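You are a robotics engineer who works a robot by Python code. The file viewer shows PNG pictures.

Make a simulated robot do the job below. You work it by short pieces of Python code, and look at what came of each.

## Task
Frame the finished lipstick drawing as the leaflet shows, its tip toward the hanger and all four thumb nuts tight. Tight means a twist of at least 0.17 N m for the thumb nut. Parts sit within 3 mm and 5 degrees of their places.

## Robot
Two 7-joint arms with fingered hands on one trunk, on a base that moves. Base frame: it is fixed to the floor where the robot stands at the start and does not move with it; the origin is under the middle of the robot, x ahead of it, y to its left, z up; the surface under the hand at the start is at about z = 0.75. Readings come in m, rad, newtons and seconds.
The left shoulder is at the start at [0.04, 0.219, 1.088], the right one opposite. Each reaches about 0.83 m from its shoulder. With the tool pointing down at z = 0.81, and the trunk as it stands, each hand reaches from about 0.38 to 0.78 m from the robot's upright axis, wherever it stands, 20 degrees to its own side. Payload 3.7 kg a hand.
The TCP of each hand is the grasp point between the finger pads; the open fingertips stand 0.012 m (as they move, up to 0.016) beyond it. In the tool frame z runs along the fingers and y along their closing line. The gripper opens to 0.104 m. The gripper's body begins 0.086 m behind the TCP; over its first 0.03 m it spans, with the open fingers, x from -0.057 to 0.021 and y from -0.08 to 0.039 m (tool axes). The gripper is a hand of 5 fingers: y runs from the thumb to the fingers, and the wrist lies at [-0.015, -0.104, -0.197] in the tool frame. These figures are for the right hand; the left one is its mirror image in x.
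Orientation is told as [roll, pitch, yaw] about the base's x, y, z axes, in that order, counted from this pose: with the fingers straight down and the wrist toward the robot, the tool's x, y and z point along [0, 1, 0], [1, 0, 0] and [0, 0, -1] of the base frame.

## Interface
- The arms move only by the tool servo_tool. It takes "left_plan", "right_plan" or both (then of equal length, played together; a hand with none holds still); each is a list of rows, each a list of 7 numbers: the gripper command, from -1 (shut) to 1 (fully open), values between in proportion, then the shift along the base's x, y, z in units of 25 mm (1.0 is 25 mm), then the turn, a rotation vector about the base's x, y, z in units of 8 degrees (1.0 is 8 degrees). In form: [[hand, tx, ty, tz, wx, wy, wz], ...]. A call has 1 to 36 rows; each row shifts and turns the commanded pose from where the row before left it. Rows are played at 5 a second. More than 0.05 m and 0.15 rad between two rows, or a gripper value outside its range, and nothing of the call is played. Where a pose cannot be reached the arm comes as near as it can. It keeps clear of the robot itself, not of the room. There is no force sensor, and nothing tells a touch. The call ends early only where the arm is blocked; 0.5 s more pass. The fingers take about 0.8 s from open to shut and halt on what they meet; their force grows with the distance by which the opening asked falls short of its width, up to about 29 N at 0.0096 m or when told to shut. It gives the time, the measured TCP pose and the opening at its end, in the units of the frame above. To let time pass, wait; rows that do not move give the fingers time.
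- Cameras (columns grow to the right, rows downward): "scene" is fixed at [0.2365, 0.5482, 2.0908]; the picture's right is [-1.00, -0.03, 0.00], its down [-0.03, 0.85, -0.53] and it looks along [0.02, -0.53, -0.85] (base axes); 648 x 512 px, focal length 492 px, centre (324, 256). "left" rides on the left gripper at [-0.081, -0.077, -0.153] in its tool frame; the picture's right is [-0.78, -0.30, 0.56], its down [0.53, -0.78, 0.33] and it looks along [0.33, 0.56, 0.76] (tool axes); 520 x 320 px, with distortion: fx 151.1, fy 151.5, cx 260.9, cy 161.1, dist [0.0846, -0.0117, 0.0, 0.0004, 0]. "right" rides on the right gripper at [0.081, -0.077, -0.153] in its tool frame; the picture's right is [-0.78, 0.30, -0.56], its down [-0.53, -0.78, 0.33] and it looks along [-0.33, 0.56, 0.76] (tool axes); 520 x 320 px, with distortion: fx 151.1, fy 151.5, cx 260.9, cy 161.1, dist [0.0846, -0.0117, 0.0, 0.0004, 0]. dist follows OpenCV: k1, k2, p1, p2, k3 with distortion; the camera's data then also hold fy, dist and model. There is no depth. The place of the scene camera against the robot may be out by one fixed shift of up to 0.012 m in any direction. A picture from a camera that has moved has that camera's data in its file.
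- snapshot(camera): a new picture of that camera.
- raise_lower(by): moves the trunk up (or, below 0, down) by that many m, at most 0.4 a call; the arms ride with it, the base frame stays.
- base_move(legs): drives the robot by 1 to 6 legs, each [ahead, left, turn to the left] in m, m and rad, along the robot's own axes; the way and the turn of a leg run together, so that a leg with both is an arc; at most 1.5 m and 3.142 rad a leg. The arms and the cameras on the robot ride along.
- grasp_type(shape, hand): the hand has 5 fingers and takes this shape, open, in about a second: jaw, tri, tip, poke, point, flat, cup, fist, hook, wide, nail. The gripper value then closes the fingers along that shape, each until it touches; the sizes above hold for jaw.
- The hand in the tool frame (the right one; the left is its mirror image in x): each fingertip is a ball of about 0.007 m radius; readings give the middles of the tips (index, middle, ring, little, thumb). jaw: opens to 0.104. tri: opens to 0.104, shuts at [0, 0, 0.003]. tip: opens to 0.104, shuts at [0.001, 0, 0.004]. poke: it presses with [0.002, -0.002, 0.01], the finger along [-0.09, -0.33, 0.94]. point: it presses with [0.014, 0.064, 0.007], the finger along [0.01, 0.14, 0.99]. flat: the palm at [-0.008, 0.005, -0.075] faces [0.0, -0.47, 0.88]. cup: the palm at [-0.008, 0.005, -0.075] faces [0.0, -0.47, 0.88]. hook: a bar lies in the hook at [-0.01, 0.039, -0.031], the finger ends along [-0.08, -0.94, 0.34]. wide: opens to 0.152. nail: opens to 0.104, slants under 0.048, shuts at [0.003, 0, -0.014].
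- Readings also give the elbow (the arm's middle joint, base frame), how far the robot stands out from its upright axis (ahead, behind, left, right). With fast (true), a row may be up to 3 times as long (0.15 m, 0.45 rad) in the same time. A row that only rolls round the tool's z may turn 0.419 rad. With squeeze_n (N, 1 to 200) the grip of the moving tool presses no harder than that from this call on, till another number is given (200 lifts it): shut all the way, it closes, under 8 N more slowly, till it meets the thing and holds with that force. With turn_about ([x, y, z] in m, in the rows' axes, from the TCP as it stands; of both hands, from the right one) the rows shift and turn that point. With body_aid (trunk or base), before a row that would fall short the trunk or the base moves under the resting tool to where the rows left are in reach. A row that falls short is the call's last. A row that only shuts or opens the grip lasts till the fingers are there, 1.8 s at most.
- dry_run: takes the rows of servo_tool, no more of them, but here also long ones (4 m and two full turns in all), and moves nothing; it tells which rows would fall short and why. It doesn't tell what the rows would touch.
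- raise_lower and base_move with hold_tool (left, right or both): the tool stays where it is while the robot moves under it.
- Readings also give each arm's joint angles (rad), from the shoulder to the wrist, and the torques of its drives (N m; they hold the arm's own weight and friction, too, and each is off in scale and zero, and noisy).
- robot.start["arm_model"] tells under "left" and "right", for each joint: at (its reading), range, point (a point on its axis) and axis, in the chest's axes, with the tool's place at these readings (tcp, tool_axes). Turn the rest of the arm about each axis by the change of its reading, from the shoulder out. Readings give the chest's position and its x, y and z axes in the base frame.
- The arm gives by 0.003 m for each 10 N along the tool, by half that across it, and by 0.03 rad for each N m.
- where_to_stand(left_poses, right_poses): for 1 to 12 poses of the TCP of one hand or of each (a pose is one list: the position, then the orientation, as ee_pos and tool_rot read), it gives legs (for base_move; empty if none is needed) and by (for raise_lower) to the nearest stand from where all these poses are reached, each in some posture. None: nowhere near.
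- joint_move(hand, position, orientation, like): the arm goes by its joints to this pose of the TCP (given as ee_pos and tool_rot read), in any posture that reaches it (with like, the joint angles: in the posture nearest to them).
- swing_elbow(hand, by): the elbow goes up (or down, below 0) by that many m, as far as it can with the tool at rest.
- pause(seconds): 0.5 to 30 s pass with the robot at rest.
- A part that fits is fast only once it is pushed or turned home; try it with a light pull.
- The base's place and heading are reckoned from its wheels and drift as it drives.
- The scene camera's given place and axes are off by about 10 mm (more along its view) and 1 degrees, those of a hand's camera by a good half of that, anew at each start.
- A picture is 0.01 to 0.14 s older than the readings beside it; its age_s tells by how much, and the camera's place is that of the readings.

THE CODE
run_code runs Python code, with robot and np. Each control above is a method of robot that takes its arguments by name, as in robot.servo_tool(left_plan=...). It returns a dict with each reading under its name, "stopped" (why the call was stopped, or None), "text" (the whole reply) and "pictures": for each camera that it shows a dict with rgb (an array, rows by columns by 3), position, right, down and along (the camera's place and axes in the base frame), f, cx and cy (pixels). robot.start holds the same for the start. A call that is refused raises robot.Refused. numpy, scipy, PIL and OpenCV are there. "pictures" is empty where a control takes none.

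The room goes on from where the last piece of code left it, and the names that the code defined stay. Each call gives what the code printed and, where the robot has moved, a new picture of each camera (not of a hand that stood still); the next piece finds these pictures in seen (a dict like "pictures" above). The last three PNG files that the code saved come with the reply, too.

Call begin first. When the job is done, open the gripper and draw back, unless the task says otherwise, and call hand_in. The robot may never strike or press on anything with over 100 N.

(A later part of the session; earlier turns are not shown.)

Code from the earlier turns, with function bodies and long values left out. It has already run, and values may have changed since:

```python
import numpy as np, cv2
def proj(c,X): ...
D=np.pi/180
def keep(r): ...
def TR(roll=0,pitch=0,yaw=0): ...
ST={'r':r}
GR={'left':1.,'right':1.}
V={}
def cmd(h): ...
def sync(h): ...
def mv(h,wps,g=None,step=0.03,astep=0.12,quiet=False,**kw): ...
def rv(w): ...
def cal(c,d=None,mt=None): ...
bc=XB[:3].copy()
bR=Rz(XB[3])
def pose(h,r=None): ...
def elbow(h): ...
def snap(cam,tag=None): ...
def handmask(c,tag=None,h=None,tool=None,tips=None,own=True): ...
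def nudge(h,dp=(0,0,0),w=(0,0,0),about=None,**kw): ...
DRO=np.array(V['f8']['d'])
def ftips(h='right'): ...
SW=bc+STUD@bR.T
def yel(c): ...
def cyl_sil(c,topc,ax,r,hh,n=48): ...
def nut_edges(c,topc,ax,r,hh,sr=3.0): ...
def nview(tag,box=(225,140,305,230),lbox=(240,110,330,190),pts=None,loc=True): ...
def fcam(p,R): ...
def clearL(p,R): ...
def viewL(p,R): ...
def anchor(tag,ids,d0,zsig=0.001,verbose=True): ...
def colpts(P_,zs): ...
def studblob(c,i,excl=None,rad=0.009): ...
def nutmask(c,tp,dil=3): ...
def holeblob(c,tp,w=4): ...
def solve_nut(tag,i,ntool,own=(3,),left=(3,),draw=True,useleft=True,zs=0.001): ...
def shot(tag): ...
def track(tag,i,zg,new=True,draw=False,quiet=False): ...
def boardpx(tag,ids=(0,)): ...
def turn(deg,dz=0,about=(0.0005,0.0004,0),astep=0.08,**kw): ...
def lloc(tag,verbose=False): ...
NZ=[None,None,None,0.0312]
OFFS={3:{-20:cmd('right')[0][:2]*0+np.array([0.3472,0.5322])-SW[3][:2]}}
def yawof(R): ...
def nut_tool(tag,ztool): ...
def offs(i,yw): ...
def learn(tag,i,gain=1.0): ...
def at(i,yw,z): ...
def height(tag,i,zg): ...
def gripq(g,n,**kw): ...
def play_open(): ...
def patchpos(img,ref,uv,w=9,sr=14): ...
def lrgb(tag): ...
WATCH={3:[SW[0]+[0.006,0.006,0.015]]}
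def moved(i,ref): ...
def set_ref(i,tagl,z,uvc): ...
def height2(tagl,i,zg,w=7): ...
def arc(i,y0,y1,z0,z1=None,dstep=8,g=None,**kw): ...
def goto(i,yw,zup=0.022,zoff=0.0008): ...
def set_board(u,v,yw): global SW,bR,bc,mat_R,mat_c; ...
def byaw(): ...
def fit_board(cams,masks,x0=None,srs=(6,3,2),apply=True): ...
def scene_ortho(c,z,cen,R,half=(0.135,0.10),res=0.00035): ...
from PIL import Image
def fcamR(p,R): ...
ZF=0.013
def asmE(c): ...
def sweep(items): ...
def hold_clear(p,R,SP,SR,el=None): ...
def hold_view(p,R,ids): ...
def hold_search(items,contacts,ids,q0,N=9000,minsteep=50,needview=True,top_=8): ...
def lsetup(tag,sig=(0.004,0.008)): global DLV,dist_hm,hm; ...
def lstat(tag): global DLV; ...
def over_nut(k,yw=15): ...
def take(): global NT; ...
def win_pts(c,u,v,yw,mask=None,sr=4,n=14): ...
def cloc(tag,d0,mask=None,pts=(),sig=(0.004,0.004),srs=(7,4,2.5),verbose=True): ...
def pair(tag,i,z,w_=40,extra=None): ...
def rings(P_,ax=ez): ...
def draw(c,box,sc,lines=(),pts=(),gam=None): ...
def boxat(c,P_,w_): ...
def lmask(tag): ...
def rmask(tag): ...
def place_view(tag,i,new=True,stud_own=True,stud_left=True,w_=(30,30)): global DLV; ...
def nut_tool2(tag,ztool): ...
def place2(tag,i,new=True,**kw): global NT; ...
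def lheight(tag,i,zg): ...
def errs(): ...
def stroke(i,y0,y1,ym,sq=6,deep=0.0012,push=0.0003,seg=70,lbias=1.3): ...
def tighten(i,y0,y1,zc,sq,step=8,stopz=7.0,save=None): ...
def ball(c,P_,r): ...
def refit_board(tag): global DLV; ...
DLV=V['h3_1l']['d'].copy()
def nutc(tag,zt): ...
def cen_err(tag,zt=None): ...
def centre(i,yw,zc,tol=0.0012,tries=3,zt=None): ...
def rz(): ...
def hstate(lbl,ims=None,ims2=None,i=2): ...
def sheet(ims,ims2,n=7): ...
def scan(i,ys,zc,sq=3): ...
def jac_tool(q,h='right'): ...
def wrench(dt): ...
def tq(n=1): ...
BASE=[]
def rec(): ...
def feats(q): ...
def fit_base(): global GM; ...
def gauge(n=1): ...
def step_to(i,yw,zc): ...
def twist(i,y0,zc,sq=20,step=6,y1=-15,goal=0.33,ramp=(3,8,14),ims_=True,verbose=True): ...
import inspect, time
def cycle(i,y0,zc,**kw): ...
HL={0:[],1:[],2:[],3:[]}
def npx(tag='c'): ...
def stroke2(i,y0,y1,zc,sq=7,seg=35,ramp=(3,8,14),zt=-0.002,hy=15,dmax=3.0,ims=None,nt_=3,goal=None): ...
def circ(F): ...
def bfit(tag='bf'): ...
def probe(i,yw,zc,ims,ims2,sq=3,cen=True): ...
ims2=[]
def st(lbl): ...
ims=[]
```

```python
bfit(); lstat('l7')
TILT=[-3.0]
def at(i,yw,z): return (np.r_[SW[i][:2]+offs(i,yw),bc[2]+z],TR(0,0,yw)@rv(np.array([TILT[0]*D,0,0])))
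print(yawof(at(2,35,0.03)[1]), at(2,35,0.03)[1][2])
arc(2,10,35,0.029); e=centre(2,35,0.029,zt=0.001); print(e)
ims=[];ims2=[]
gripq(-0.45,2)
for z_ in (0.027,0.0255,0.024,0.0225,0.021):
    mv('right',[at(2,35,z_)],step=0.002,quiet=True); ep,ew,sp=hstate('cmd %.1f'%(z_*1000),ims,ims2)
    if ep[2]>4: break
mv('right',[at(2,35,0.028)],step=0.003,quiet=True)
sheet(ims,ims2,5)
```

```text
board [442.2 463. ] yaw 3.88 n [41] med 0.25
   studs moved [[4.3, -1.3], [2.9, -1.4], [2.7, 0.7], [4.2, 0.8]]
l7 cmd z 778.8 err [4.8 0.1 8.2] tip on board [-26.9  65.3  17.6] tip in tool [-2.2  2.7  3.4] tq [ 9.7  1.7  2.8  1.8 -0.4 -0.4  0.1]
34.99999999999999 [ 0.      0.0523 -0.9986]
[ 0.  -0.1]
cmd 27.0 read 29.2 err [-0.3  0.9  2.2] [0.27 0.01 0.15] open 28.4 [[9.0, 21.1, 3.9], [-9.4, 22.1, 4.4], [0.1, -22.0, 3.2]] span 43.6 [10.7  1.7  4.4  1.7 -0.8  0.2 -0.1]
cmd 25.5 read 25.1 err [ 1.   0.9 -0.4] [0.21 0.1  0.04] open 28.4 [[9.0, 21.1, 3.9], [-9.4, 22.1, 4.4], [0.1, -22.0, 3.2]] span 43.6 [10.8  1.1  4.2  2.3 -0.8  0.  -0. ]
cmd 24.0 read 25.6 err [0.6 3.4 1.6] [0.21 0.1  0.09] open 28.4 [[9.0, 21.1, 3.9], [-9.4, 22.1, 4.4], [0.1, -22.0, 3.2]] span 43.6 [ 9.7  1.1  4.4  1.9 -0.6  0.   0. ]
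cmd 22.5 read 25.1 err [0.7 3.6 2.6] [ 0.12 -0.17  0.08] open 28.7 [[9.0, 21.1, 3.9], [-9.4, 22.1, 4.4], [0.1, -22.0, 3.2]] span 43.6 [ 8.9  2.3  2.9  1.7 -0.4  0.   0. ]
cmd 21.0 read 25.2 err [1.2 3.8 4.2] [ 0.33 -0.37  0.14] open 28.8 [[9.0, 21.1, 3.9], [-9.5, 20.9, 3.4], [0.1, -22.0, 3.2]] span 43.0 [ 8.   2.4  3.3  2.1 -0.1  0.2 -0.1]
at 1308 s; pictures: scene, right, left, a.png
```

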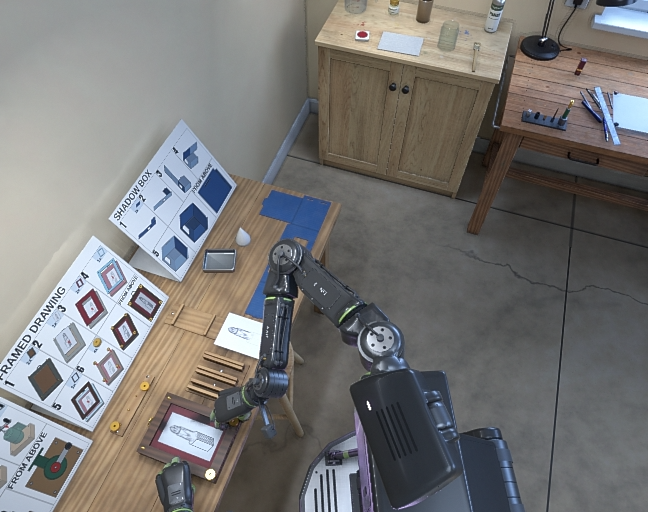

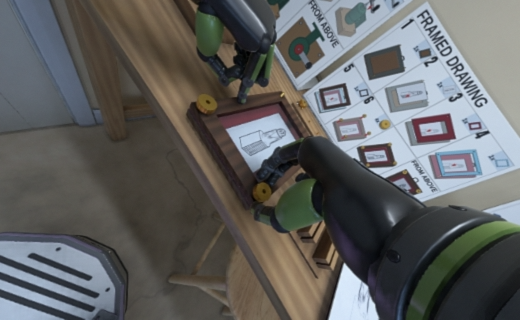

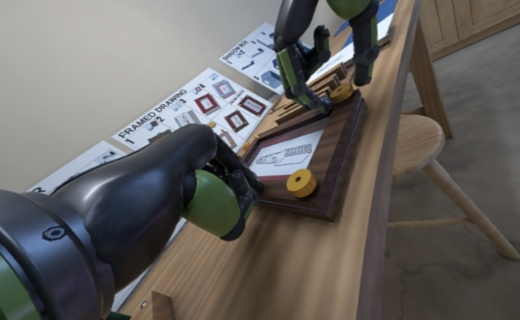

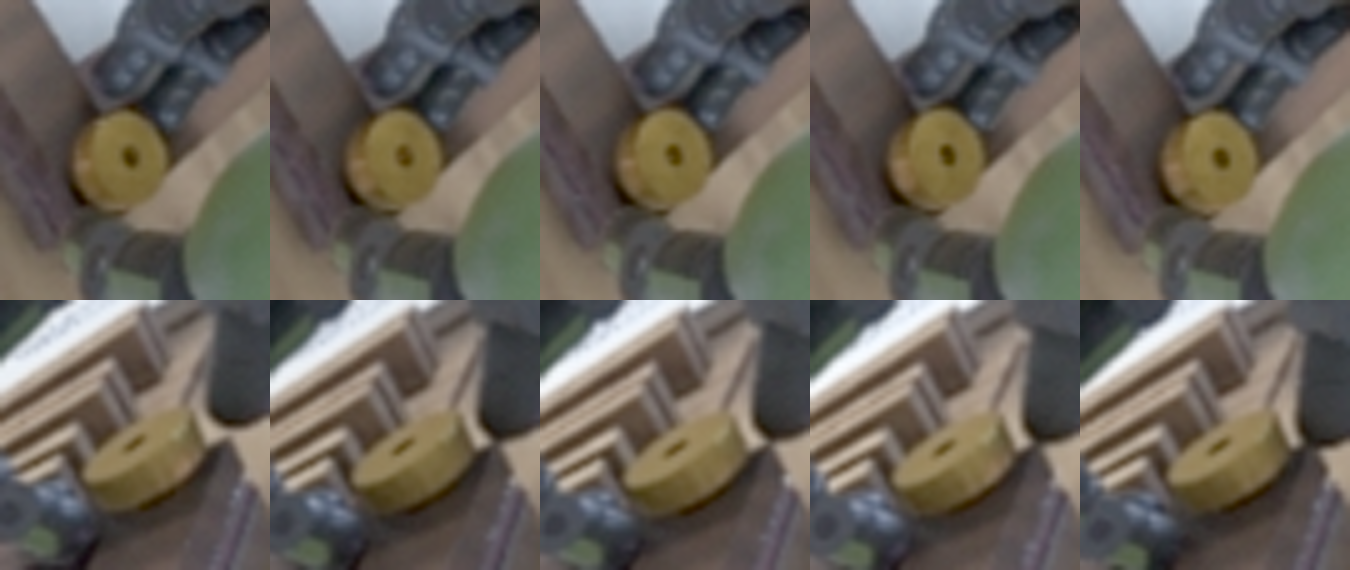

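```python
TILT[0]=0.0
mv('right',[at(2,35,0.06)],step=0.006,quiet=True)
pv=np.r_[SW[2][:2]+[0.0,0.02],bc[2]+0.075]
mv('right',[(pv,TR(0,0,0))],step=0.02,astep=0.12,quiet=True)
ims=[]; ims2=[]
for sh,gs in (('tri',(-0.57,)),('jaw',(-0.57,)),('tip',(-0.57,)),('nail',(-0.2,-0.57))):
    keep(robot.grasp_type(shape=sh,hand='right')); GR['right']=1
    for g_ in gs:
        gripq(g_,4); snap('left','tl'); snap('right','t'); V['tl']['d']=DLV.copy(); V['t']['d']=DRO.copy(); cl=cal('tl'); c=cal('t'); F=ftips(); p,R=c['tool']
        print(sh,g_,'open %.1f'%(ST['r']['right_opening']*1000),np.round(F*1000,1).tolist())
        ims.append(draw(cl,boxat(cl,p+[0,0,0.02],45),4,pts=proj(cl,p+F@R.T))); ims2.append(draw(c,(225,140,315,230),4,pts=proj(c,p+F@R.T)))
sheet(ims,ims2,5)
```

```text
tri -0.57 open 22.6 [[9.2, 17.9, 3.9], [-9.1, 19.1, 3.6], [-25.2, -7.3, -56.4], [-37.0, -7.7, -62.0], [0.0, -19.0, 3.3]]
jaw -0.57 open 22.3 [[5.9, 18.5, 4.3], [-11.2, 18.6, 4.3], [-27.5, 18.9, -0.3], [-43.2, 21.4, -12.0], [-0.1, -19.6, 3.0]]
tip -0.57 open 23.3 [[0.7, 19.2, 3.9], [-7.9, -4.2, -47.5], [-25.5, -6.8, -55.7], [-36.0, -7.8, -61.6], [-0.1, -18.9, 3.7]]
nail -0.2 open 42.3 [[0.0, 27.8, -13.8], [-8.9, -4.3, -47.1], [-25.9, -7.1, -55.3], [-36.9, -7.8, -61.6], [1.3, -28.9, -15.2]]
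nail -0.57 open 23.0 [[3.4, 19.4, -12.4], [-8.9, -4.3, -47.1], [-25.3, -7.5, -56.3], [-36.9, -7.8, -61.6], [2.1, -19.1, -15.0]]
at 1329 s; pictures: scene, right, left, a.png
```

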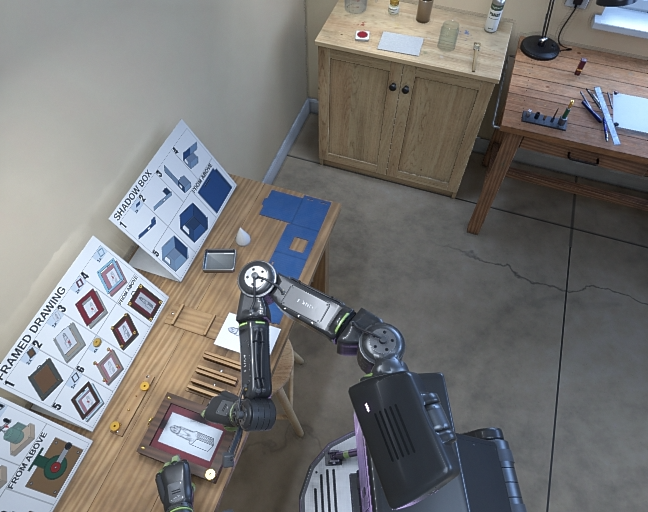

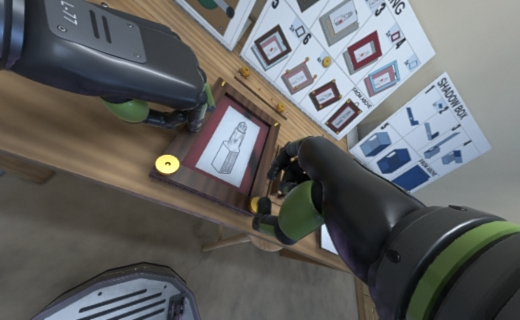

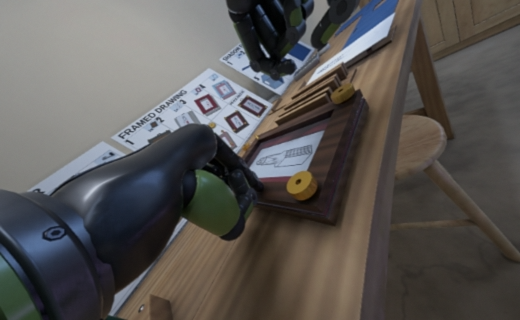

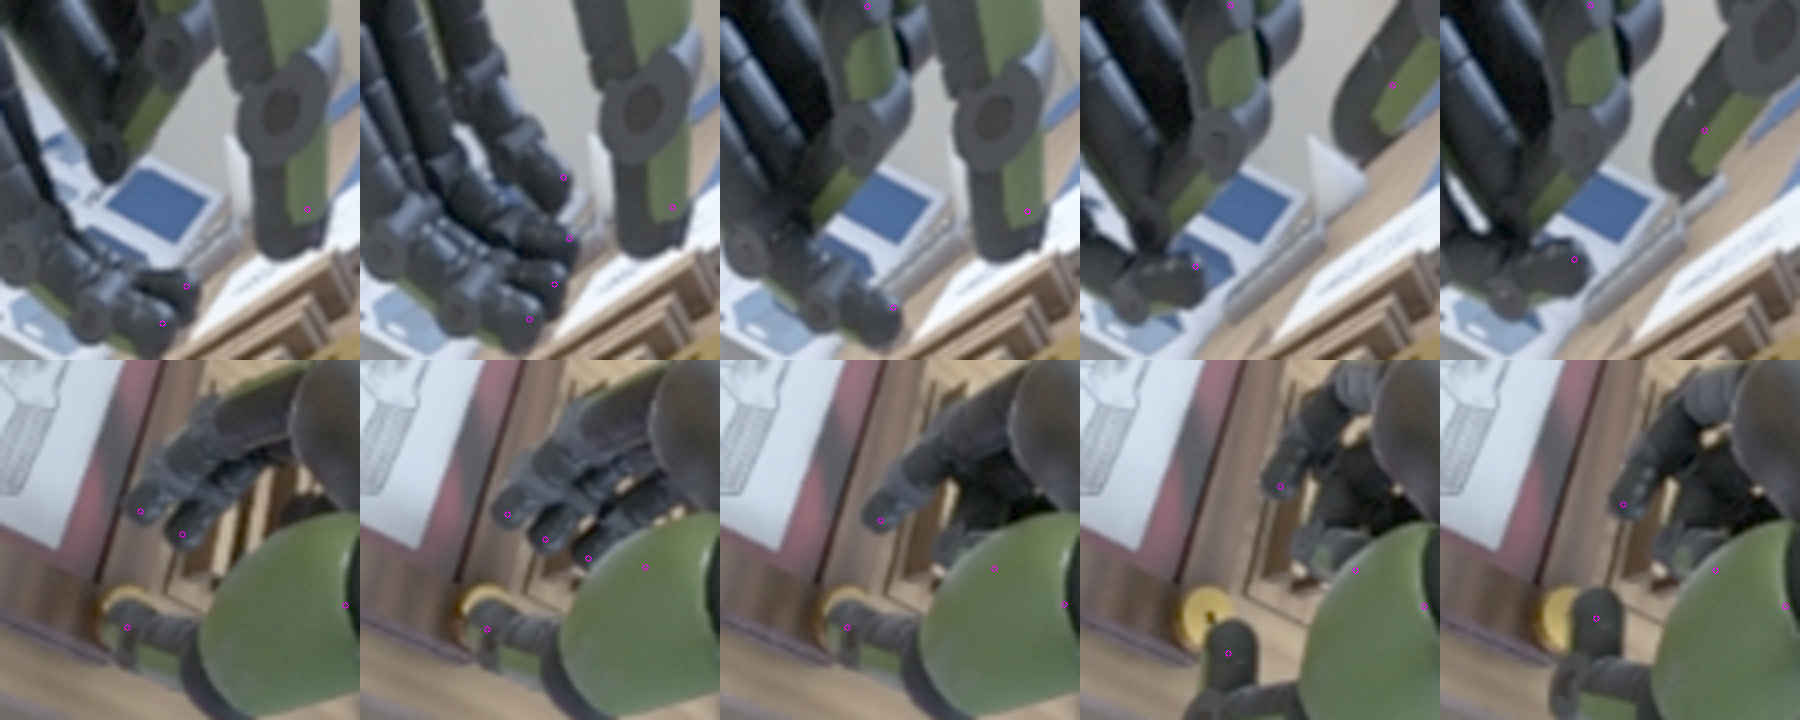

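```python
keep(robot.grasp_type(shape='tri',hand='right')); GR['right']=1; gripq(-0.3,3)
def st(lbl):
    r=ST['r']; ep,ew=errs(); pl=pose('left')[0]-cmd('left')[0]; print(lbl,'err',np.round(ep,1),np.round(ew,2),'q',np.round(r['right_joint angles'],2),'chest z %.1f'%(1000*r['chest position'][2]),'left err',np.round(pl*1000,1),'t %.1f'%r['time_s'])
st('now'); mv('right',[at(2,0,0.05)],step=0.01,quiet=True); st('0')
for rep in range(2):
    arc(2,0 if rep==0 else -15,60,0.05); st('60')
    for a_,b_ in ((60,35),(35,10),(10,-15)): arc(2,a_,b_,0.05); st('%d'%b_)
print(ST['r']['text']); print(robot.start['arm_model']['right']['range'])
```

```text
now err [1.6 1.1 1.5] [ 0.   -0.17  0.36] q [ 1.57  0.68 -1.77  2.28  0.87 -1.74  2.08] chest z 1091.3 left err [ 5.1 -0.2  9.1] t 1332.3
0 err [-1.6  3.5 -0.6] [ 0.12 -0.17  0.42] q [ 1.51  0.74 -1.83  2.31  0.77 -1.7   2.08] chest z 1091.4 left err [4.5 0.5 9.6] t 1333.6
60 err [ 0.9  1.4 -0.8] [ 0.15 -0.09  0.12] q [ 1.66  1.08 -2.01  2.28  0.84 -0.8   0.93] chest z 1094.2 left err [5.2 1.1 6.9] t 1335.7
35 err [2.  1.4 0.9] [-0.07  0.09 -0.2 ] q [ 1.58  0.98 -1.92  2.37  0.66 -1.2   1.48] chest z 1093.5 left err [4.3 0.4 8.2] t 1337.0
10 err [-0.1 -0.3 -0.4] [-0.14  0.15  0.22] q [ 1.57  0.81 -1.87  2.35  0.75 -1.57  1.92] chest z 1084.3 left err [4.5 0.2 8.2] t 1338.3
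-15 err [1.9 1.2 0.5] [-0.19  0.17  0.18] q [ 1.59  0.65 -1.81  2.25  0.97 -1.84  2.32] chest z 1074.2 left err [4.6 0.  9. ] t 1339.6
60 err [0.3 1.6 0.9] [-0.05  0.03  0.12] q [ 1.7   1.09 -1.99  2.3   0.9  -0.83  0.9 ] chest z 1079.9 left err [ 6.  -0.3  9.7] t 1342.9
35 err [0.9 2.5 0.2] [0.13 0.02 0.31] q [ 1.61  0.98 -1.89  2.38  0.71 -1.22  1.46] chest z 1079.9 left err [ 5.4 -0.1  9.6] t 1344.2
10 err [-0.5  1.6  1.4] [-0.09  0.16 -0.13] q [ 1.55  0.81 -1.84  2.35  0.75 -1.59  1.92] chest z 1081.9 left err [3.9 0.7 7.8] t 1345.6
-15 err [0.1 2.5 0.9] [-0.25  0.18  0.24] q [ 1.59  0.64 -1.83  2.24  0.96 -1.83  2.34] chest z 1078.6 left err [4.5 1.  9.3] t 1346.9
time_s: 1346.9
left_ee_pos: [0.5743, 0.3441, 0.7881]
left_tool_rot: [0.048, -0.507, -1.238]
left_opening: 0.0002
left_shape: poke
left_fingertips: [[-0.0022, -0.0003, 0.0033], [0.0087, -0.0039, -0.0467], [0.0251, -0.0067, -0.0548], [0.0373, -0.0092, -0.0603], [-0.0061, -0.0036, -0.0409]]
left_joint angles: [1.258, 0.489, -1.658, 1.489, 2.215, -0.283, -1.037]
left_joint torques: [9.25, 0.96, 2.19, 1.08, -0.5, -0.49, 0.01]
left_elbow: [0.3387, 0.7404, 0.9904]
right_ee_pos: [0.4709, 0.2357, 0.817]
right_tool_rot: [-0.005, 0.002, -0.636]
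right_opening: 0.0357
right_shape: tri
right_fingertips: [[0.0083, 0.0253, 0.0045], [-0.0093, 0.0255, 0.004], [-0.0234, -0.0066, -0.0546], [-0.0376, -0.0078, -0.0627], [0.0, -0.0265, 0.0031]]
right_joint angles: [1.587, 0.635, -1.833, 2.243, 0.965, -1.826, 2.339]
right_joint torques: [12.04, -0.02, 4.46, 0.11, -0.6, -0.32, -0.04]
right_elbow: [0.3985, 0.0019, 1.0778]
right joints allow a turn about the tool's z of: [0.698, -1.745]
trunk travel left (down, up): [-0.318, 0.154]
robot x, y, heading: [0.0606, 0.3616, 0.094]
stands out: [0.566, 0.391, 0.419, 0.461]
chest position: [0.0575, 0.3612, 1.0786]
chest axes: [[0.9956, 0.0935, -0.0013], [-0.0935, 0.9956, 0.0002], [0.0013, -0.0001, 1.0]]
[[-1.15192, 2.96706], [-0.40143, 2.56563], [-2.56563, 2.56563], [0.03491, 2.51327], [-2.86234, 2.86234], [-2.00713, 2.00713], [-3.00197, 3.00197]]
at 1347 s; pictures: scene, right
```

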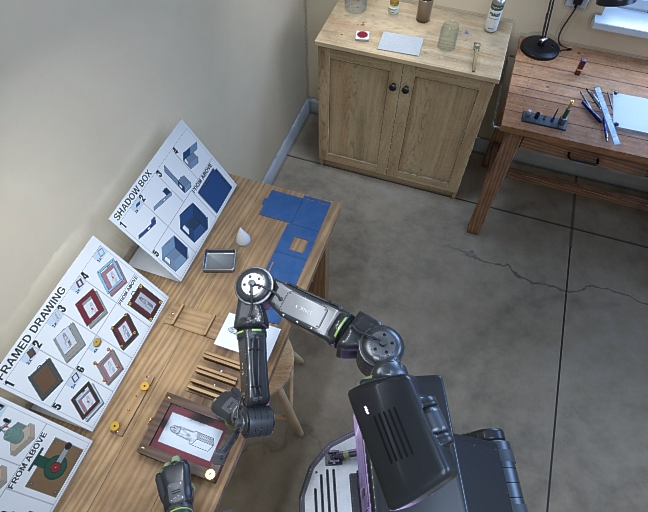

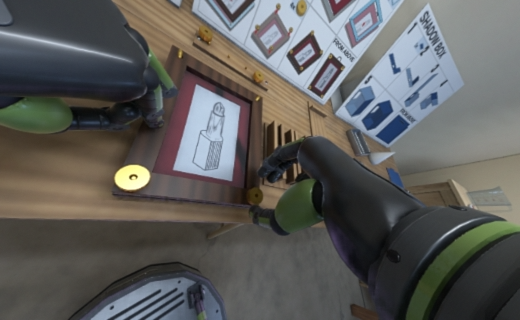

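```python
def cz(): return round(1000*ST['r']['chest position'][2],1)
for ds in (4,2):
    t0=ST['r']['time_s']; arc(2,-15,60,0.05,dstep=8); L_=[cz()]
    for a_,b_ in ((60,35),(35,10),(10,-15)): arc(2,a_,b_,0.05,dstep=ds); L_.append(cz())
    print('dstep',ds,L_,round(ST['r']['time_s']-t0,1))
arc(2,-15,60,0.05,dstep=8); L_=[cz()]; E_=[]
for y_ in np.linspace(60,-15,11)[1:]: step_to(2,y_,0.05); L_.append(cz()); E_.append(round(errs()[0][2],1))
print('single',L_,E_)
```

```text
dstep 4 [1077.7, 1079.4, 1091.3, 1078.8] 8.1
dstep 2 [1089.6, 1089.6, 1085.9, 1082.4] 11.7
single [1080.0, 1080.0, 1080.0, 1090.8, 1090.8, 1090.8, 1102.1, 1101.0, 1101.0, 1095.7, 1085.7] [np.float64(-0.0), np.float64(1.0), np.float64(0.6), np.float64(0.5), np.float64(0.6), np.float64(1.0), np.float64(0.6), np.float64(1.0), np.float64(1.0), np.float64(0.9)]
at 1375 s; pictures: scene
```

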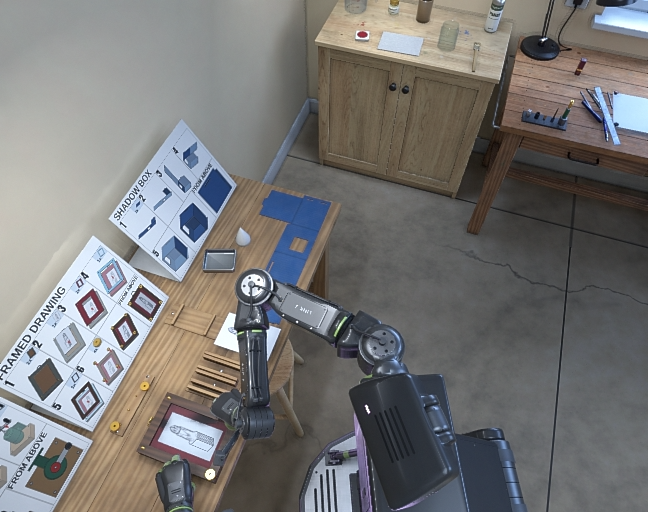

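```python
nudge('left',(0,0,0.03),step=0.006); arc(2,-15,30,0.06)
pl0=cmd('left'); pr0=cmd('right')
keep(robot.raise_lower(by=0.10,hold_tool='both')); print(ST['r']['stopped']); 
print(np.round((pose('left')[0]-pl0[0])*1000,1),np.round((pose('right')[0]-pr0[0])*1000,1))
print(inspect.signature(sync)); 
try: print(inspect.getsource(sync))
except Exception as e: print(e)
st('raised'); print(np.round(elbow('left'),3),np.round(elbow('right'),3))
```

```text
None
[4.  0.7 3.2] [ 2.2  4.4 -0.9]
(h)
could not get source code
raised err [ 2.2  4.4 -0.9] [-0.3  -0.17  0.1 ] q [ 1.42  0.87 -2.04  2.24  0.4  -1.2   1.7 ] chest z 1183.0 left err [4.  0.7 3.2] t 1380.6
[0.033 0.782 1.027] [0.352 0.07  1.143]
at 1381 s; pictures: scene, right, left
```

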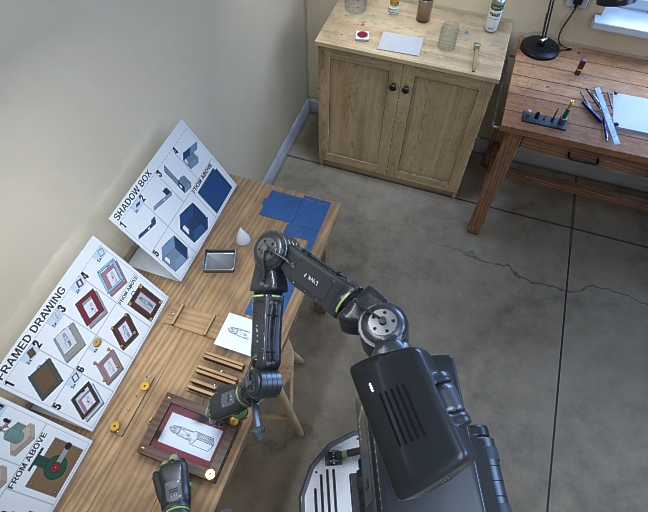

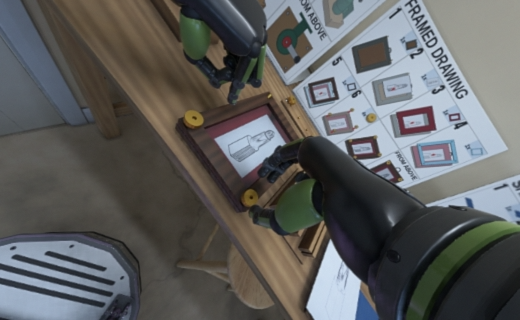

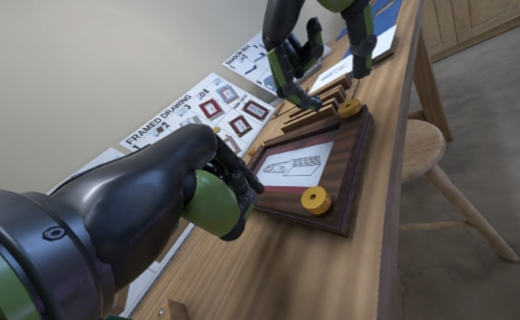

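```python
def airtest(i,y0,y1,z=0.045,n=2,seg=15):
    yc=int(round(yawof(cmd('right')[1])))
    for rep in range(n):
        arc(i,yc,y0,z); ys=np.linspace(y0,y1,int(np.ceil(abs(y1-y0)/seg))+1); L_=[(y0,cz(),round(float(errs()[0][2]),1),*np.round(ST['r']['right_joint angles'],2)[[3,5]].tolist())]
        for a_,b_ in zip(ys[:-1],ys[1:]): arc(i,a_,b_,z); L_.append((int(b_),cz(),round(float(errs()[0][2]),1),*np.round(ST['r']['right_joint angles'],2)[[3,5]].tolist()))
        yc=y1; print(L_)
mv('right',[at(2,30,0.045)],step=0.005,quiet=True)
airtest(2,60,-15); st('end')
```

```text
[(60, 1186.1, 1.2, 2.13, -0.65), (45, 1186.1, 2.4, 2.18, -0.92), (30, 1187.8, 1.9, 2.2, -1.18), (15, 1188.0, -0.1, 2.19, -1.41), (0, 1184.9, -0.2, 2.15, -1.61), (-15, 1184.9, 0.4, 2.08, -1.78)]
[(60, 1186.3, 0.6, 2.13, -0.67), (45, 1189.4, 0.3, 2.18, -0.92), (30, 1189.4, 0.5, 2.2, -1.18), (15, 1185.6, 1.0, 2.19, -1.42), (0, 1187.1, 1.4, 2.15, -1.62), (-15, 1187.6, 0.9, 2.08, -1.78)]
end err [0.8 4.1 0.9] [-0.38  0.34  0.29] q [ 1.19  0.62 -1.8   2.08  0.59 -1.78  2.28] chest z 1187.6 left err [4.1 1.3 2.6] t 1393.6
at 1394 s; pictures: scene, right
```

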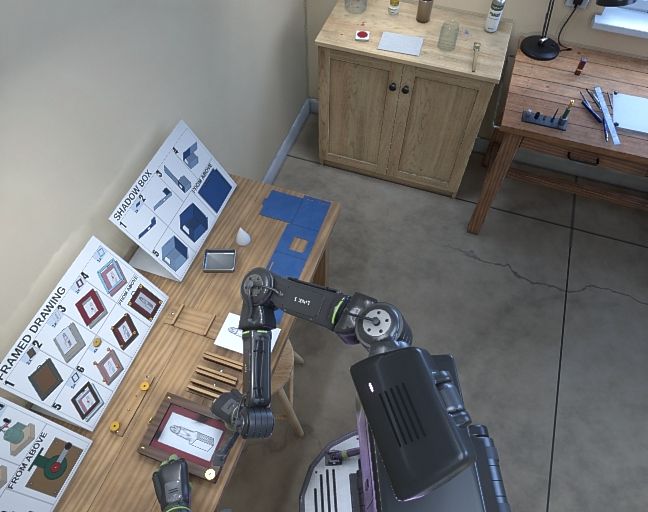

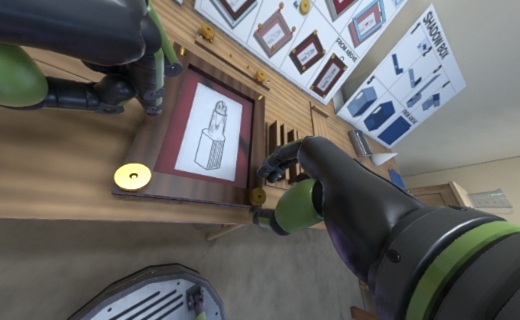

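```python
for ds in (4,2):
    t0=ST['r']['time_s']; arc(2,-15,60,0.045,dstep=8); L_=[(cz(),round(float(errs()[0][2]),1))]
    for a_ in range(60,-15,-15): arc(2,a_,a_-15,0.045,dstep=ds); L_.append((cz(),round(float(errs()[0][2]),1)))
    print('dstep',ds,L_,round(ST['r']['time_s']-t0,1))
arc(2,-15,60,0.045,dstep=8); L_=[cz()]; E_=[]
for y_ in np.linspace(60,-15,11)[1:]: step_to(2,y_,0.045); L_.append(cz()); E_.append(round(float(errs()[0][2]),1))
print('single',L_,E_)
```

```text
dstep 4 [(1186.5, 0.5), (1182.1, 0.5), (1182.5, -0.5), (1184.3, 0.6), (1184.3, 0.4), (1184.7, 0.1)] 8.7
dstep 2 [(1188.1, 1.1), (1185.1, 0.2), (1185.1, -0.6), (1185.0, 2.2), (1185.2, -0.8), (1185.2, -0.6)] 12.4
single [1187.2, 1187.2, 1186.6, 1186.6, 1186.7, 1186.7, 1186.7, 1186.0, 1186.0, 1186.0, 1187.4] [0.9, 0.9, 1.5, -0.0, 0.5, 0.4, 1.7, 1.3, 1.3, -0.3]
at 1423 s; pictures: scene
```

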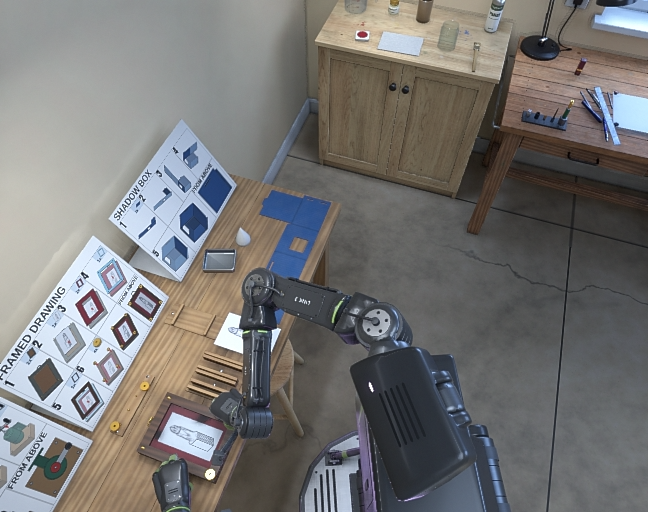

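```python
arc(2,-15,15,0.05)
tipw=lstat('l1'); d_=(bc+bR@[-0.024,0.066,ZF+0.007])-tipw; print(np.round(d_*1000,1))
nudge('left',(d_[0],d_[1],d_[2]+0.002),step=0.005); tipw=lstat('l2')
d_=(bc+bR@[-0.024,0.066,ZF+0.007])-tipw; nudge('left',(0,0,d_[2]-0.004),step=0.002); lstat('l3')
nudge('left',(0,0,-0.003),step=0.002); lstat('l4')
TILT[0]=-3.0
def baseline(i,y0,y1,z=0.04,n=2,step=7.5):
    global BASE
    BASE=[]; yc=int(round(yawof(cmd('right')[1])))
    for rep in range(n):
        arc(i,yc,y0+step,z) if yc!=y0+step else None
        for y_ in np.arange(y0,y1-0.1,-step): step_to(i,y_,z); rec(); keep(robot.pause(seconds=0.5)); rec()
        yc=y_
    print('baseline sd',fit_base())
baseline(2,60,-15)
```

```text
l1 cmd z 808.8 err [2.9 1.1 2.4] tip on board [-32.8  70.2  40.3] tip in tool [-3.1 -2.9  2.1] tq [12.6 -0.7  7.5  4.1  0.1  0.4  0.2]
[  9.1  -3.6 -20.3]
l2 cmd z 790.5 err [4.2 1.3 3.6] tip on board [-23.8  65.7  21.6] tip in tool [-3.1 -2.9  2.1] tq [13.  -0.   7.   4.8  0.2  0.4  0.2]
l3 cmd z 785.0 err [4.5 0.8 3.2] tip on board [-22.1  66.1  17.2] tip in tool [-3.1 -2.9  2.1] tq [11.5  0.2  4.9  3.6 -0.1  0.1  0.1]
l4 cmd z 782.0 err [3.8 2.4 6.1] tip on board [-18.5  62.9  17.4] tip in tool [-1.6  2.9  4.4] tq [10.3 -1.5  4.4  3.2 -0.2  0.1  0. ]
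baseline sd [0.378 0.384 0.252 0.241 0.068 0.065 0.055]
at 1457 s; pictures: scene, right, left, a.png
```

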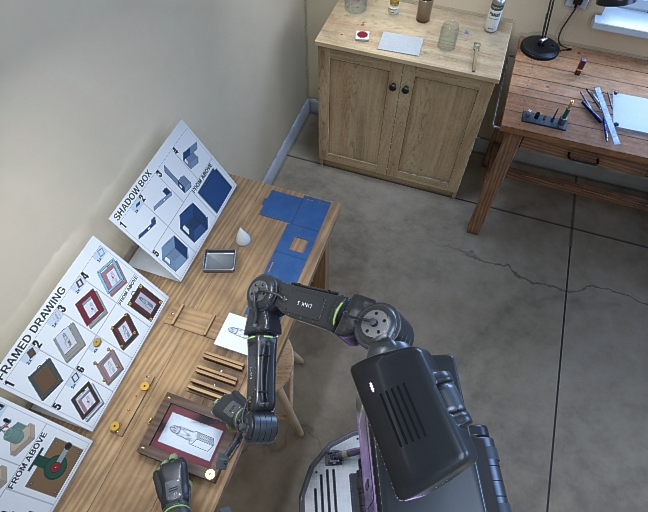

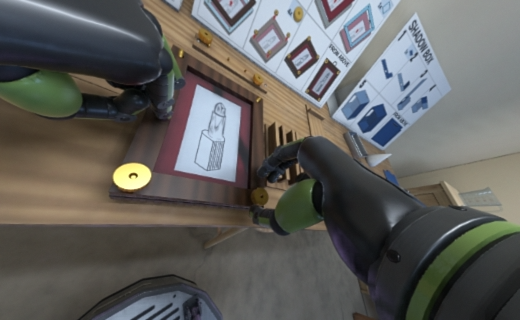

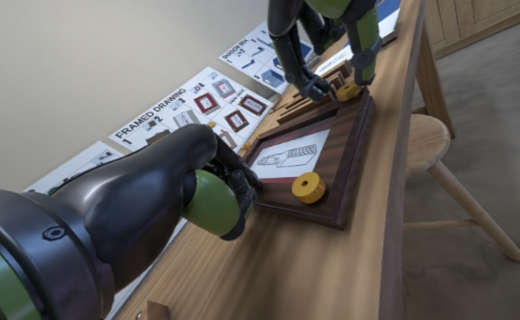

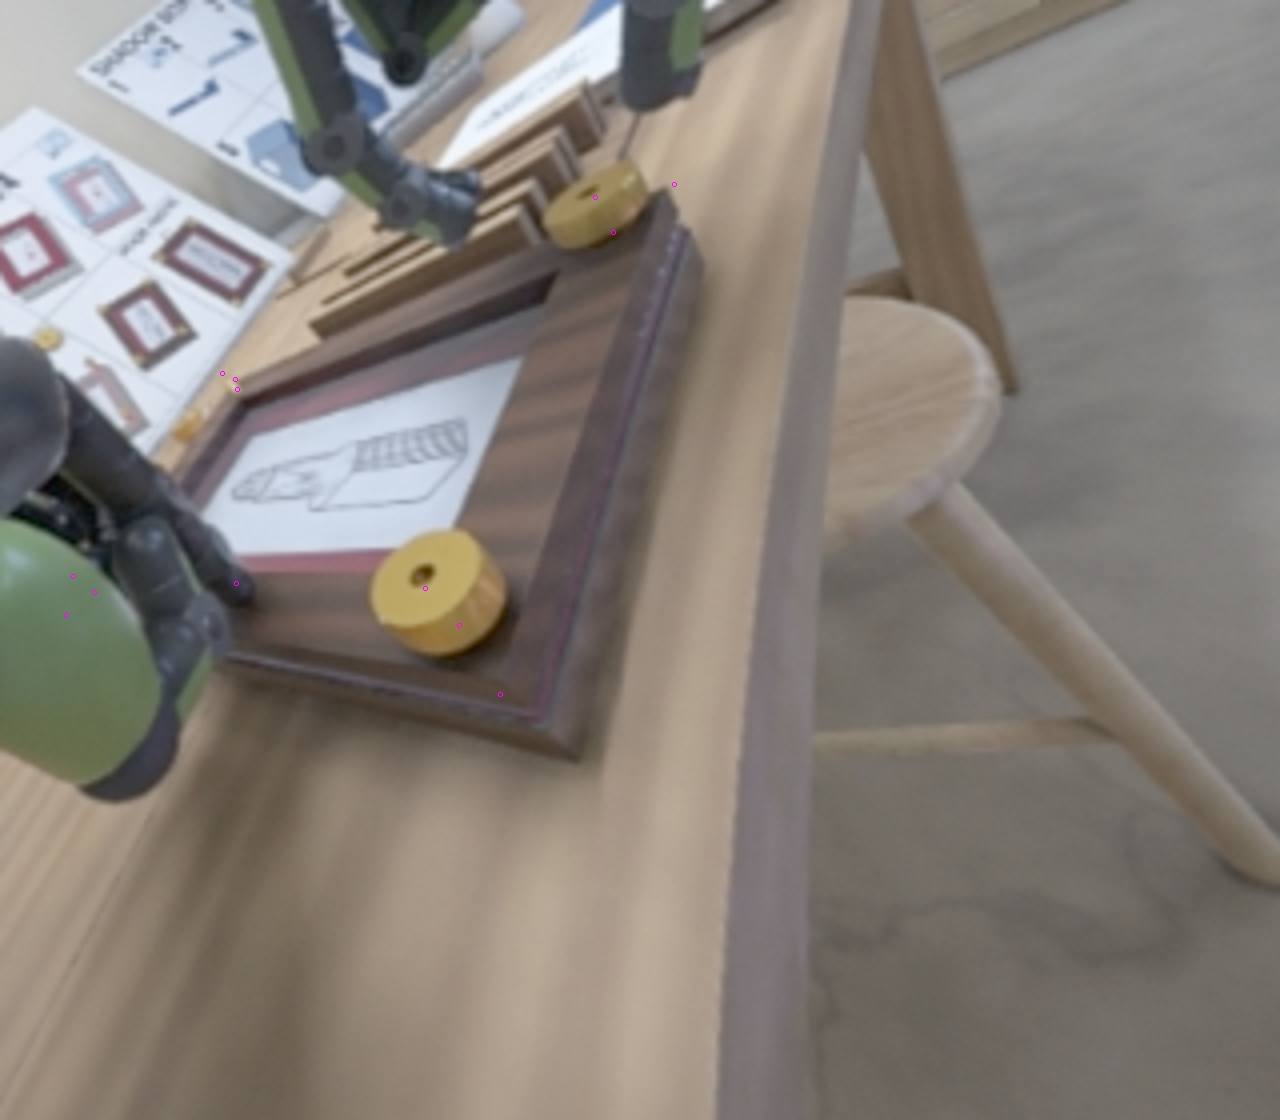

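```python
NREF=np.array([0.0014,0.0019]); NZ[2]=0.029
def mappath(i,y0,y1,zc,n=2,step=7.5,gain=0.7):
    ys=np.arange(y0,y1-0.1,-step); old={float(y_):offs(i,y_) for y_ in ys}; OFFS[i]=old
    for rep in range(n):
        yc=yawof(cmd('right')[1]); arc(i,yc,y0+step,zc+0.003); E_=[]; Z_=[]
        for y_ in ys:
            step_to(i,y_,zc); snap('right','c'); e,n_=cen_err('c',zc+0.0007-NZ[i]); assert 200<n_<430 and np.linalg.norm(e)<0.008,(e,n_); E_.append(e); Z_.append(errs()[0][2])
        E_=np.array(E_); S_=np.array([E_[max(0,k-1):k+2].mean(0) for k in range(len(E_))])
        for y_,e in zip(ys,S_): OFFS[i][float(y_)]=OFFS[i][float(y_)]+(1.0 if rep==0 else gain)*e
        print('e',np.round(E_.T*1000,1).tolist(),'ez',np.round(Z_,1).tolist())
    print({k:np.round(v*1000,1).tolist() for k,v in OFFS[i].items()})
arc(2,-15,15,0.04); snap('right','c'); e,n_=cen_err('c',rz()-0.029); print(e,n_)
for k in OFFS[2]: OFFS[2][k]=OFFS[2][k]+e
mv('right',[at(2,15,0.031)],step=0.003,quiet=True)
mappath(2,60,-15,0.0275)
```

```text
[-0.0039 -0.0056] 257
e [[0.2, 0.5, 1.8, 1.4, 1.4, 1.4, 0.0, 0.1, -0.7, -1.1, -1.6], [-1.6, -1.6, -0.4, -0.3, 0.3, -0.2, -0.5, -0.5, 0.1, 0.2, 1.0]] ez [-0.4, -0.2, 1.2, 0.9, 2.0, 0.5, 0.6, -0.5, -0.0, 0.8, 0.6]
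e [[1.1, 0.8, 0.8, 1.5, 1.1, 0.3, 0.5, 0.3, 0.6, 1.5, -1.2], [-0.2, 0.5, 0.1, 0.3, 1.2, -0.8, -0.5, -0.4, -0.1, -0.3, 0.1]] ez [-1.1, -0.8, -0.7, 1.6, 1.3, 0.4, 0.9, -0.2, 0.8, 0.4, 0.2]
{60.0: [-2.7, -8.2], 52.5: [-2.6, -8.3], 45.0: [-2.4, -8.3], 37.5: [-2.4, -8.0], 30.0: [-2.5, -8.1], 22.5: [-2.6, -7.9], 15.0: [-2.7, -8.1], 7.5: [-3.0, -7.4], 0.0: [-3.0, -6.8], -7.5: [-3.8, -6.0], -15.0: [-4.0, -5.5]}
at 1479 s; pictures: scene, right
```

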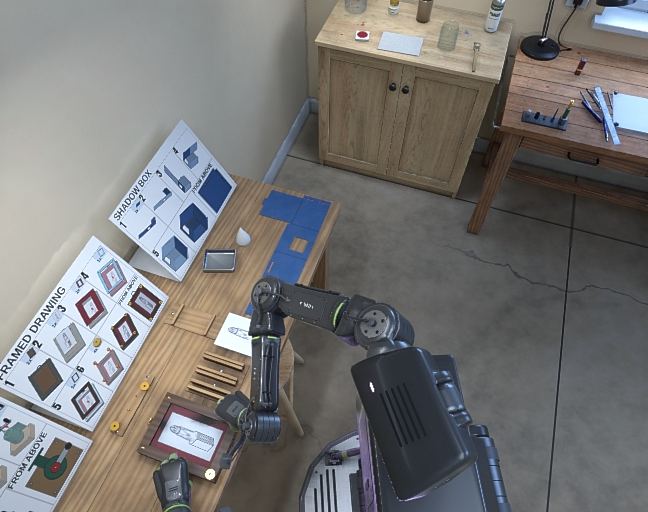

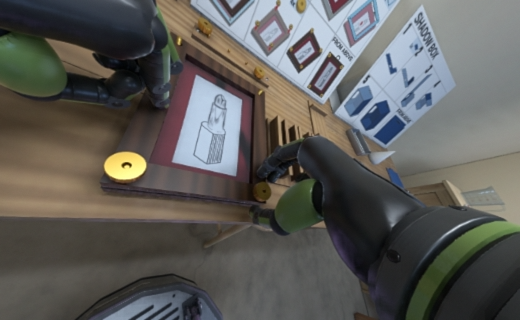

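```python
def stroke3(i,y0,y1,zc,sq=9,step=7.5,ramp=(3,8,14),dmax=3.0,ims=None,nt_=3,goal=None,verbose=True,rows_=1):
    yc=yawof(cmd('right')[1]); t_0=ST['r']['time_s']; zt=zc+0.0007-NZ[i]
    if GR['right']<-0.9: play_open()
    shot('ref'); z_,m_,dk,hl=lheight('ref',i,NZ[i]+0.0013); HL[i].append((z_,m_,hl))
    step_to(i,yc,zc+0.003); arc(i,yc,y0+step,zc+0.003); step_to(i,y0,zc)
    for k in range(3):
        snap('right','c'); e,n_=cen_err('c',zt); assert 200<n_<430 and np.linalg.norm(e)<0.008,('lost the nut',e,n_)
        if np.linalg.norm(e)<0.0014: break
        for kk in OFFS[i]: OFFS[i][kk]=OFFS[i][kk]+0.6*e
        step_to(i,y0,zc)
    r0_=rz()
    for k,s_ in enumerate([r_ for r_ in ramp if r_<sq-1.5]+[sq]): gripq(-1,3 if k==0 else 1,squeeze_n=s_)
    ys=np.arange(y0,y1-0.1,-step*rows_); why='end'; n0=None; rows=[]; MZ=[]; EZ=[]; SP=[]; NN=[]
    for k,y_ in enumerate(ys):
        if k: arc(i,ys[k-1],y_,zc,dstep=step+0.01)
        n1,a1=npx(); n0=n1 if n0 is None else n0; F=ftips()*1000; sp=F[:2,1].mean()-F[4,1]; ep,ew=errs(); w=gauge(); MZ.append(w[5]); EZ.append(rz()*1000); SP.append(sp); NN.append(n1)
        rows.append('      %4.0f nut %s a %d span %.1f read %.1f cz %.1f yawerr %.2f t7 %.2f Mz %.2f touch %s tips %s'%(y_,np.round(n1,1),a1,sp,rz()*1000,cz(),ew[2],ST['r']['right_joint torques'][6],w[5],np.round(circ(F)[0],1),np.round(F[[0,1,4]],1).tolist()))
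        if ims is not None: ims.append(draw(cal('c'),(238,160,292,220),3))
        if np.linalg.norm(n1-n0)>dmax: why='drift'; break
        if ep[2]>4.5 or sp<24 or ST['r']['stopped']: why='climb'; break
        if goal and len(MZ)>1 and np.mean(MZ[-2:])>goal: why='goal'; break
    t1=tq(nt_); play_open(); t0=tq(nt_); w,sd=wrench(t1-t0); d_,q_=moved(i,'refl'); e2,_n=(snap('right','c'),cen_err('c',zt))[1]
    if why=='end' and np.linalg.norm(e2)<0.005:
        for kk in OFFS[i]: OFFS[i][kk]=OFFS[i][kk]+0.3*e2*np.clip((y0-kk)/(y0-y1),0,1)
    print('h %.2f side %.1f | e'%(z_,m_),np.round(e*1000,1),'read %.1f'%(r0_*1000),'|',why,'at',y_,'Mz %.3f+-%.3f'%(w[5],sd[5]),'F',np.round(w[:3],1),'e2',np.round(e2*1000,1),'moved %.1f %.2f'%(d_,q_),'%.0f s'%(ST['r']['time_s']-t_0))
    if verbose or why not in ('end','goal'): print('\n'.join(rows))
    else: print('      Mz',np.round(MZ,2).tolist(),'read %.1f..%.1f'%(min(EZ),max(EZ)),'span %.1f..%.1f'%(SP[0],SP[-1]),'nut',np.round(NN[0],1),np.round(NN[-1],1))
    return why,w[5],d_,MZ
def strip(ims,n=11):
    ims=list(ims)
    while len(ims)%n: ims.append(ims[0]*0)
    Image.fromarray(np.vstack([np.hstack(ims[k:k+n]) for k in range(0,len(ims),n)])).save('a.png')
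WATCH[2]=[SW[3]+[0,0,0.028]]
ims=[]; r=stroke3(2,60,-15,0.0252,sq=9,ims=ims); strip(ims)
```

```text
h 30.50 side 1.1 | e [-0.1  0.2] read 26.2 | drift at 7.5 Mz 0.110+-0.042 F [ 3.3  0.4 -0.3] e2 [-0.9  0.4] moved 0.1 0.99 15 s
        60 nut [0.8 3.3] a 279 span 29.9 read 26.3 cz 1190.4 yawerr 0.35 t7 -0.11 Mz -0.02 touch [-0.2  1.6] tips [[9.4, 15.0, 3.7], [-9.4, 15.3, 4.3], [0.7, -14.8, 2.1]]
        52 nut [0.7 3.2] a 278 span 31.0 read 25.9 cz 1189.0 yawerr 0.40 t7 -0.04 Mz 0.09 touch [0.6 1.6] tips [[9.3, 16.0, 4.5], [-9.1, 15.4, 2.7], [0.4, -15.3, 3.0]]
        45 nut [1.7 2.7] a 284 span 29.6 read 26.0 cz 1189.0 yawerr 0.16 t7 -0.01 Mz 0.04 touch [3.1 0.8] tips [[9.3, 16.0, 4.5], [-8.2, 12.7, 2.9], [0.4, -15.3, 3.0]]
        38 nut [3.2 2.1] a 266 span 29.4 read 25.9 cz 1184.4 yawerr 0.27 t7 -0.04 Mz 0.02 touch [1.6 0.1] tips [[8.5, 14.8, 3.7], [-8.7, 12.6, 1.2], [-2.3, -15.7, 2.6]]
        30 nut [2.9 2.3] a 259 span 27.1 read 25.9 cz 1184.5 yawerr 0.03 t7 0.13 Mz 0.14 touch [3.2 0.6] tips [[9.9, 15.1, 3.7], [-9.1, 10.8, 1.9], [-3.1, -14.1, 2.8]]
        22 nut [3.2 1.9] a 248 span 26.2 read 26.0 cz 1184.5 yawerr 0.19 t7 0.11 Mz -0.00 touch [2.7 1. ] tips [[8.5, 14.9, 3.2], [-8.5, 11.0, 2.7], [-2.0, -13.3, 2.6]]
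        15 nut [3.5 2.2] a 253 span 25.6 read 25.5 cz 1185.5 yawerr 0.24 t7 0.34 Mz 0.25 touch [3.2 0.8] tips [[8.5, 14.9, 3.2], [-9.0, 9.7, 3.7], [-2.0, -13.3, 2.6]]
         8 nut [3.5 1.9] a 256 span 25.6 read 26.4 cz 1185.2 yawerr 0.46 t7 0.31 Mz 0.19 touch [3.2 0.8] tips [[8.5, 14.9, 3.2], [-9.0, 9.7, 3.7], [-2.0, -13.3, 2.6]]
at 1494 s; pictures: scene, right, a.png
```

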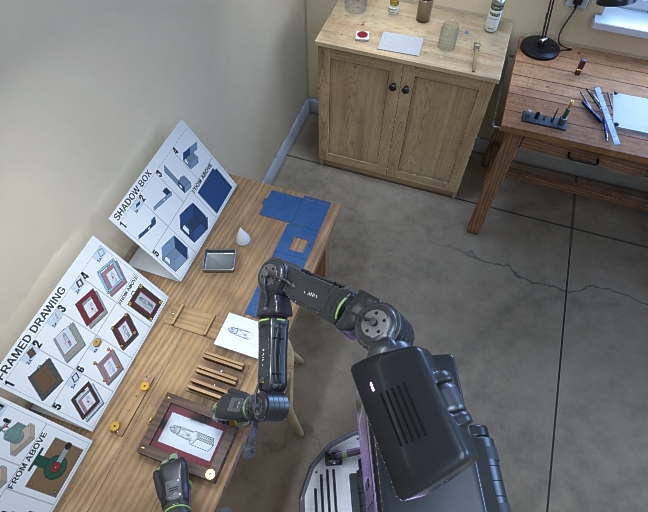

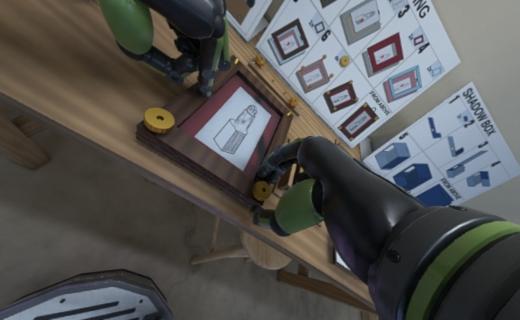

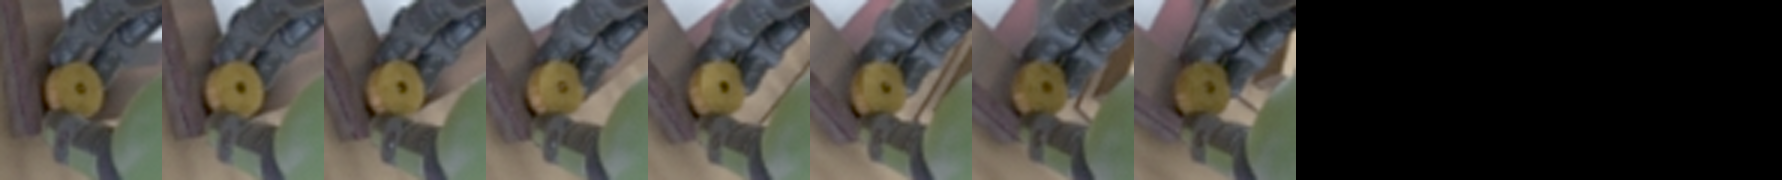

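```python
ims=[]; r=stroke3(2,60,-15,0.0254,sq=9,ims=ims,dmax=3.5); strip(ims)
```

```text
h 30.40 side 0.8 | e [ 0.5 -0.2] read 24.7 | drift at 45.0 Mz 0.036+-0.042 F [ 6.7  2.5 20.9] e2 [-0.4  0.1] moved 2.0 0.98 10 s
        60 nut [1.1 2.4] a 298 span 30.6 read 26.3 cz 1185.2 yawerr 0.46 t7 0.03 Mz 0.05 touch [1.6 1.4] tips [[9.9, 15.9, 4.2], [-8.1, 15.0, 4.3], [0.1, -15.2, 2.4]]
        52 nut [0.5 2.7] a 292 span 31.6 read 26.4 cz 1185.2 yawerr 0.35 t7 -0.08 Mz -0.01 touch [1.3 1.1] tips [[9.9, 15.9, 4.2], [-8.2, 15.4, 4.1], [0.0, -16.0, 2.8]]
        45 nut [12.3 -5.5] a 122 span 18.0 read 35.1 cz 1186.9 yawerr 0.45 t7 -0.01 Mz 0.03 touch [-0.8  3.2] tips [[7.7, 10.3, 2.0], [-9.6, 9.9, 3.3], [-0.5, -7.9, 0.7]]
at 1504 s; pictures: scene, right, a.png
```

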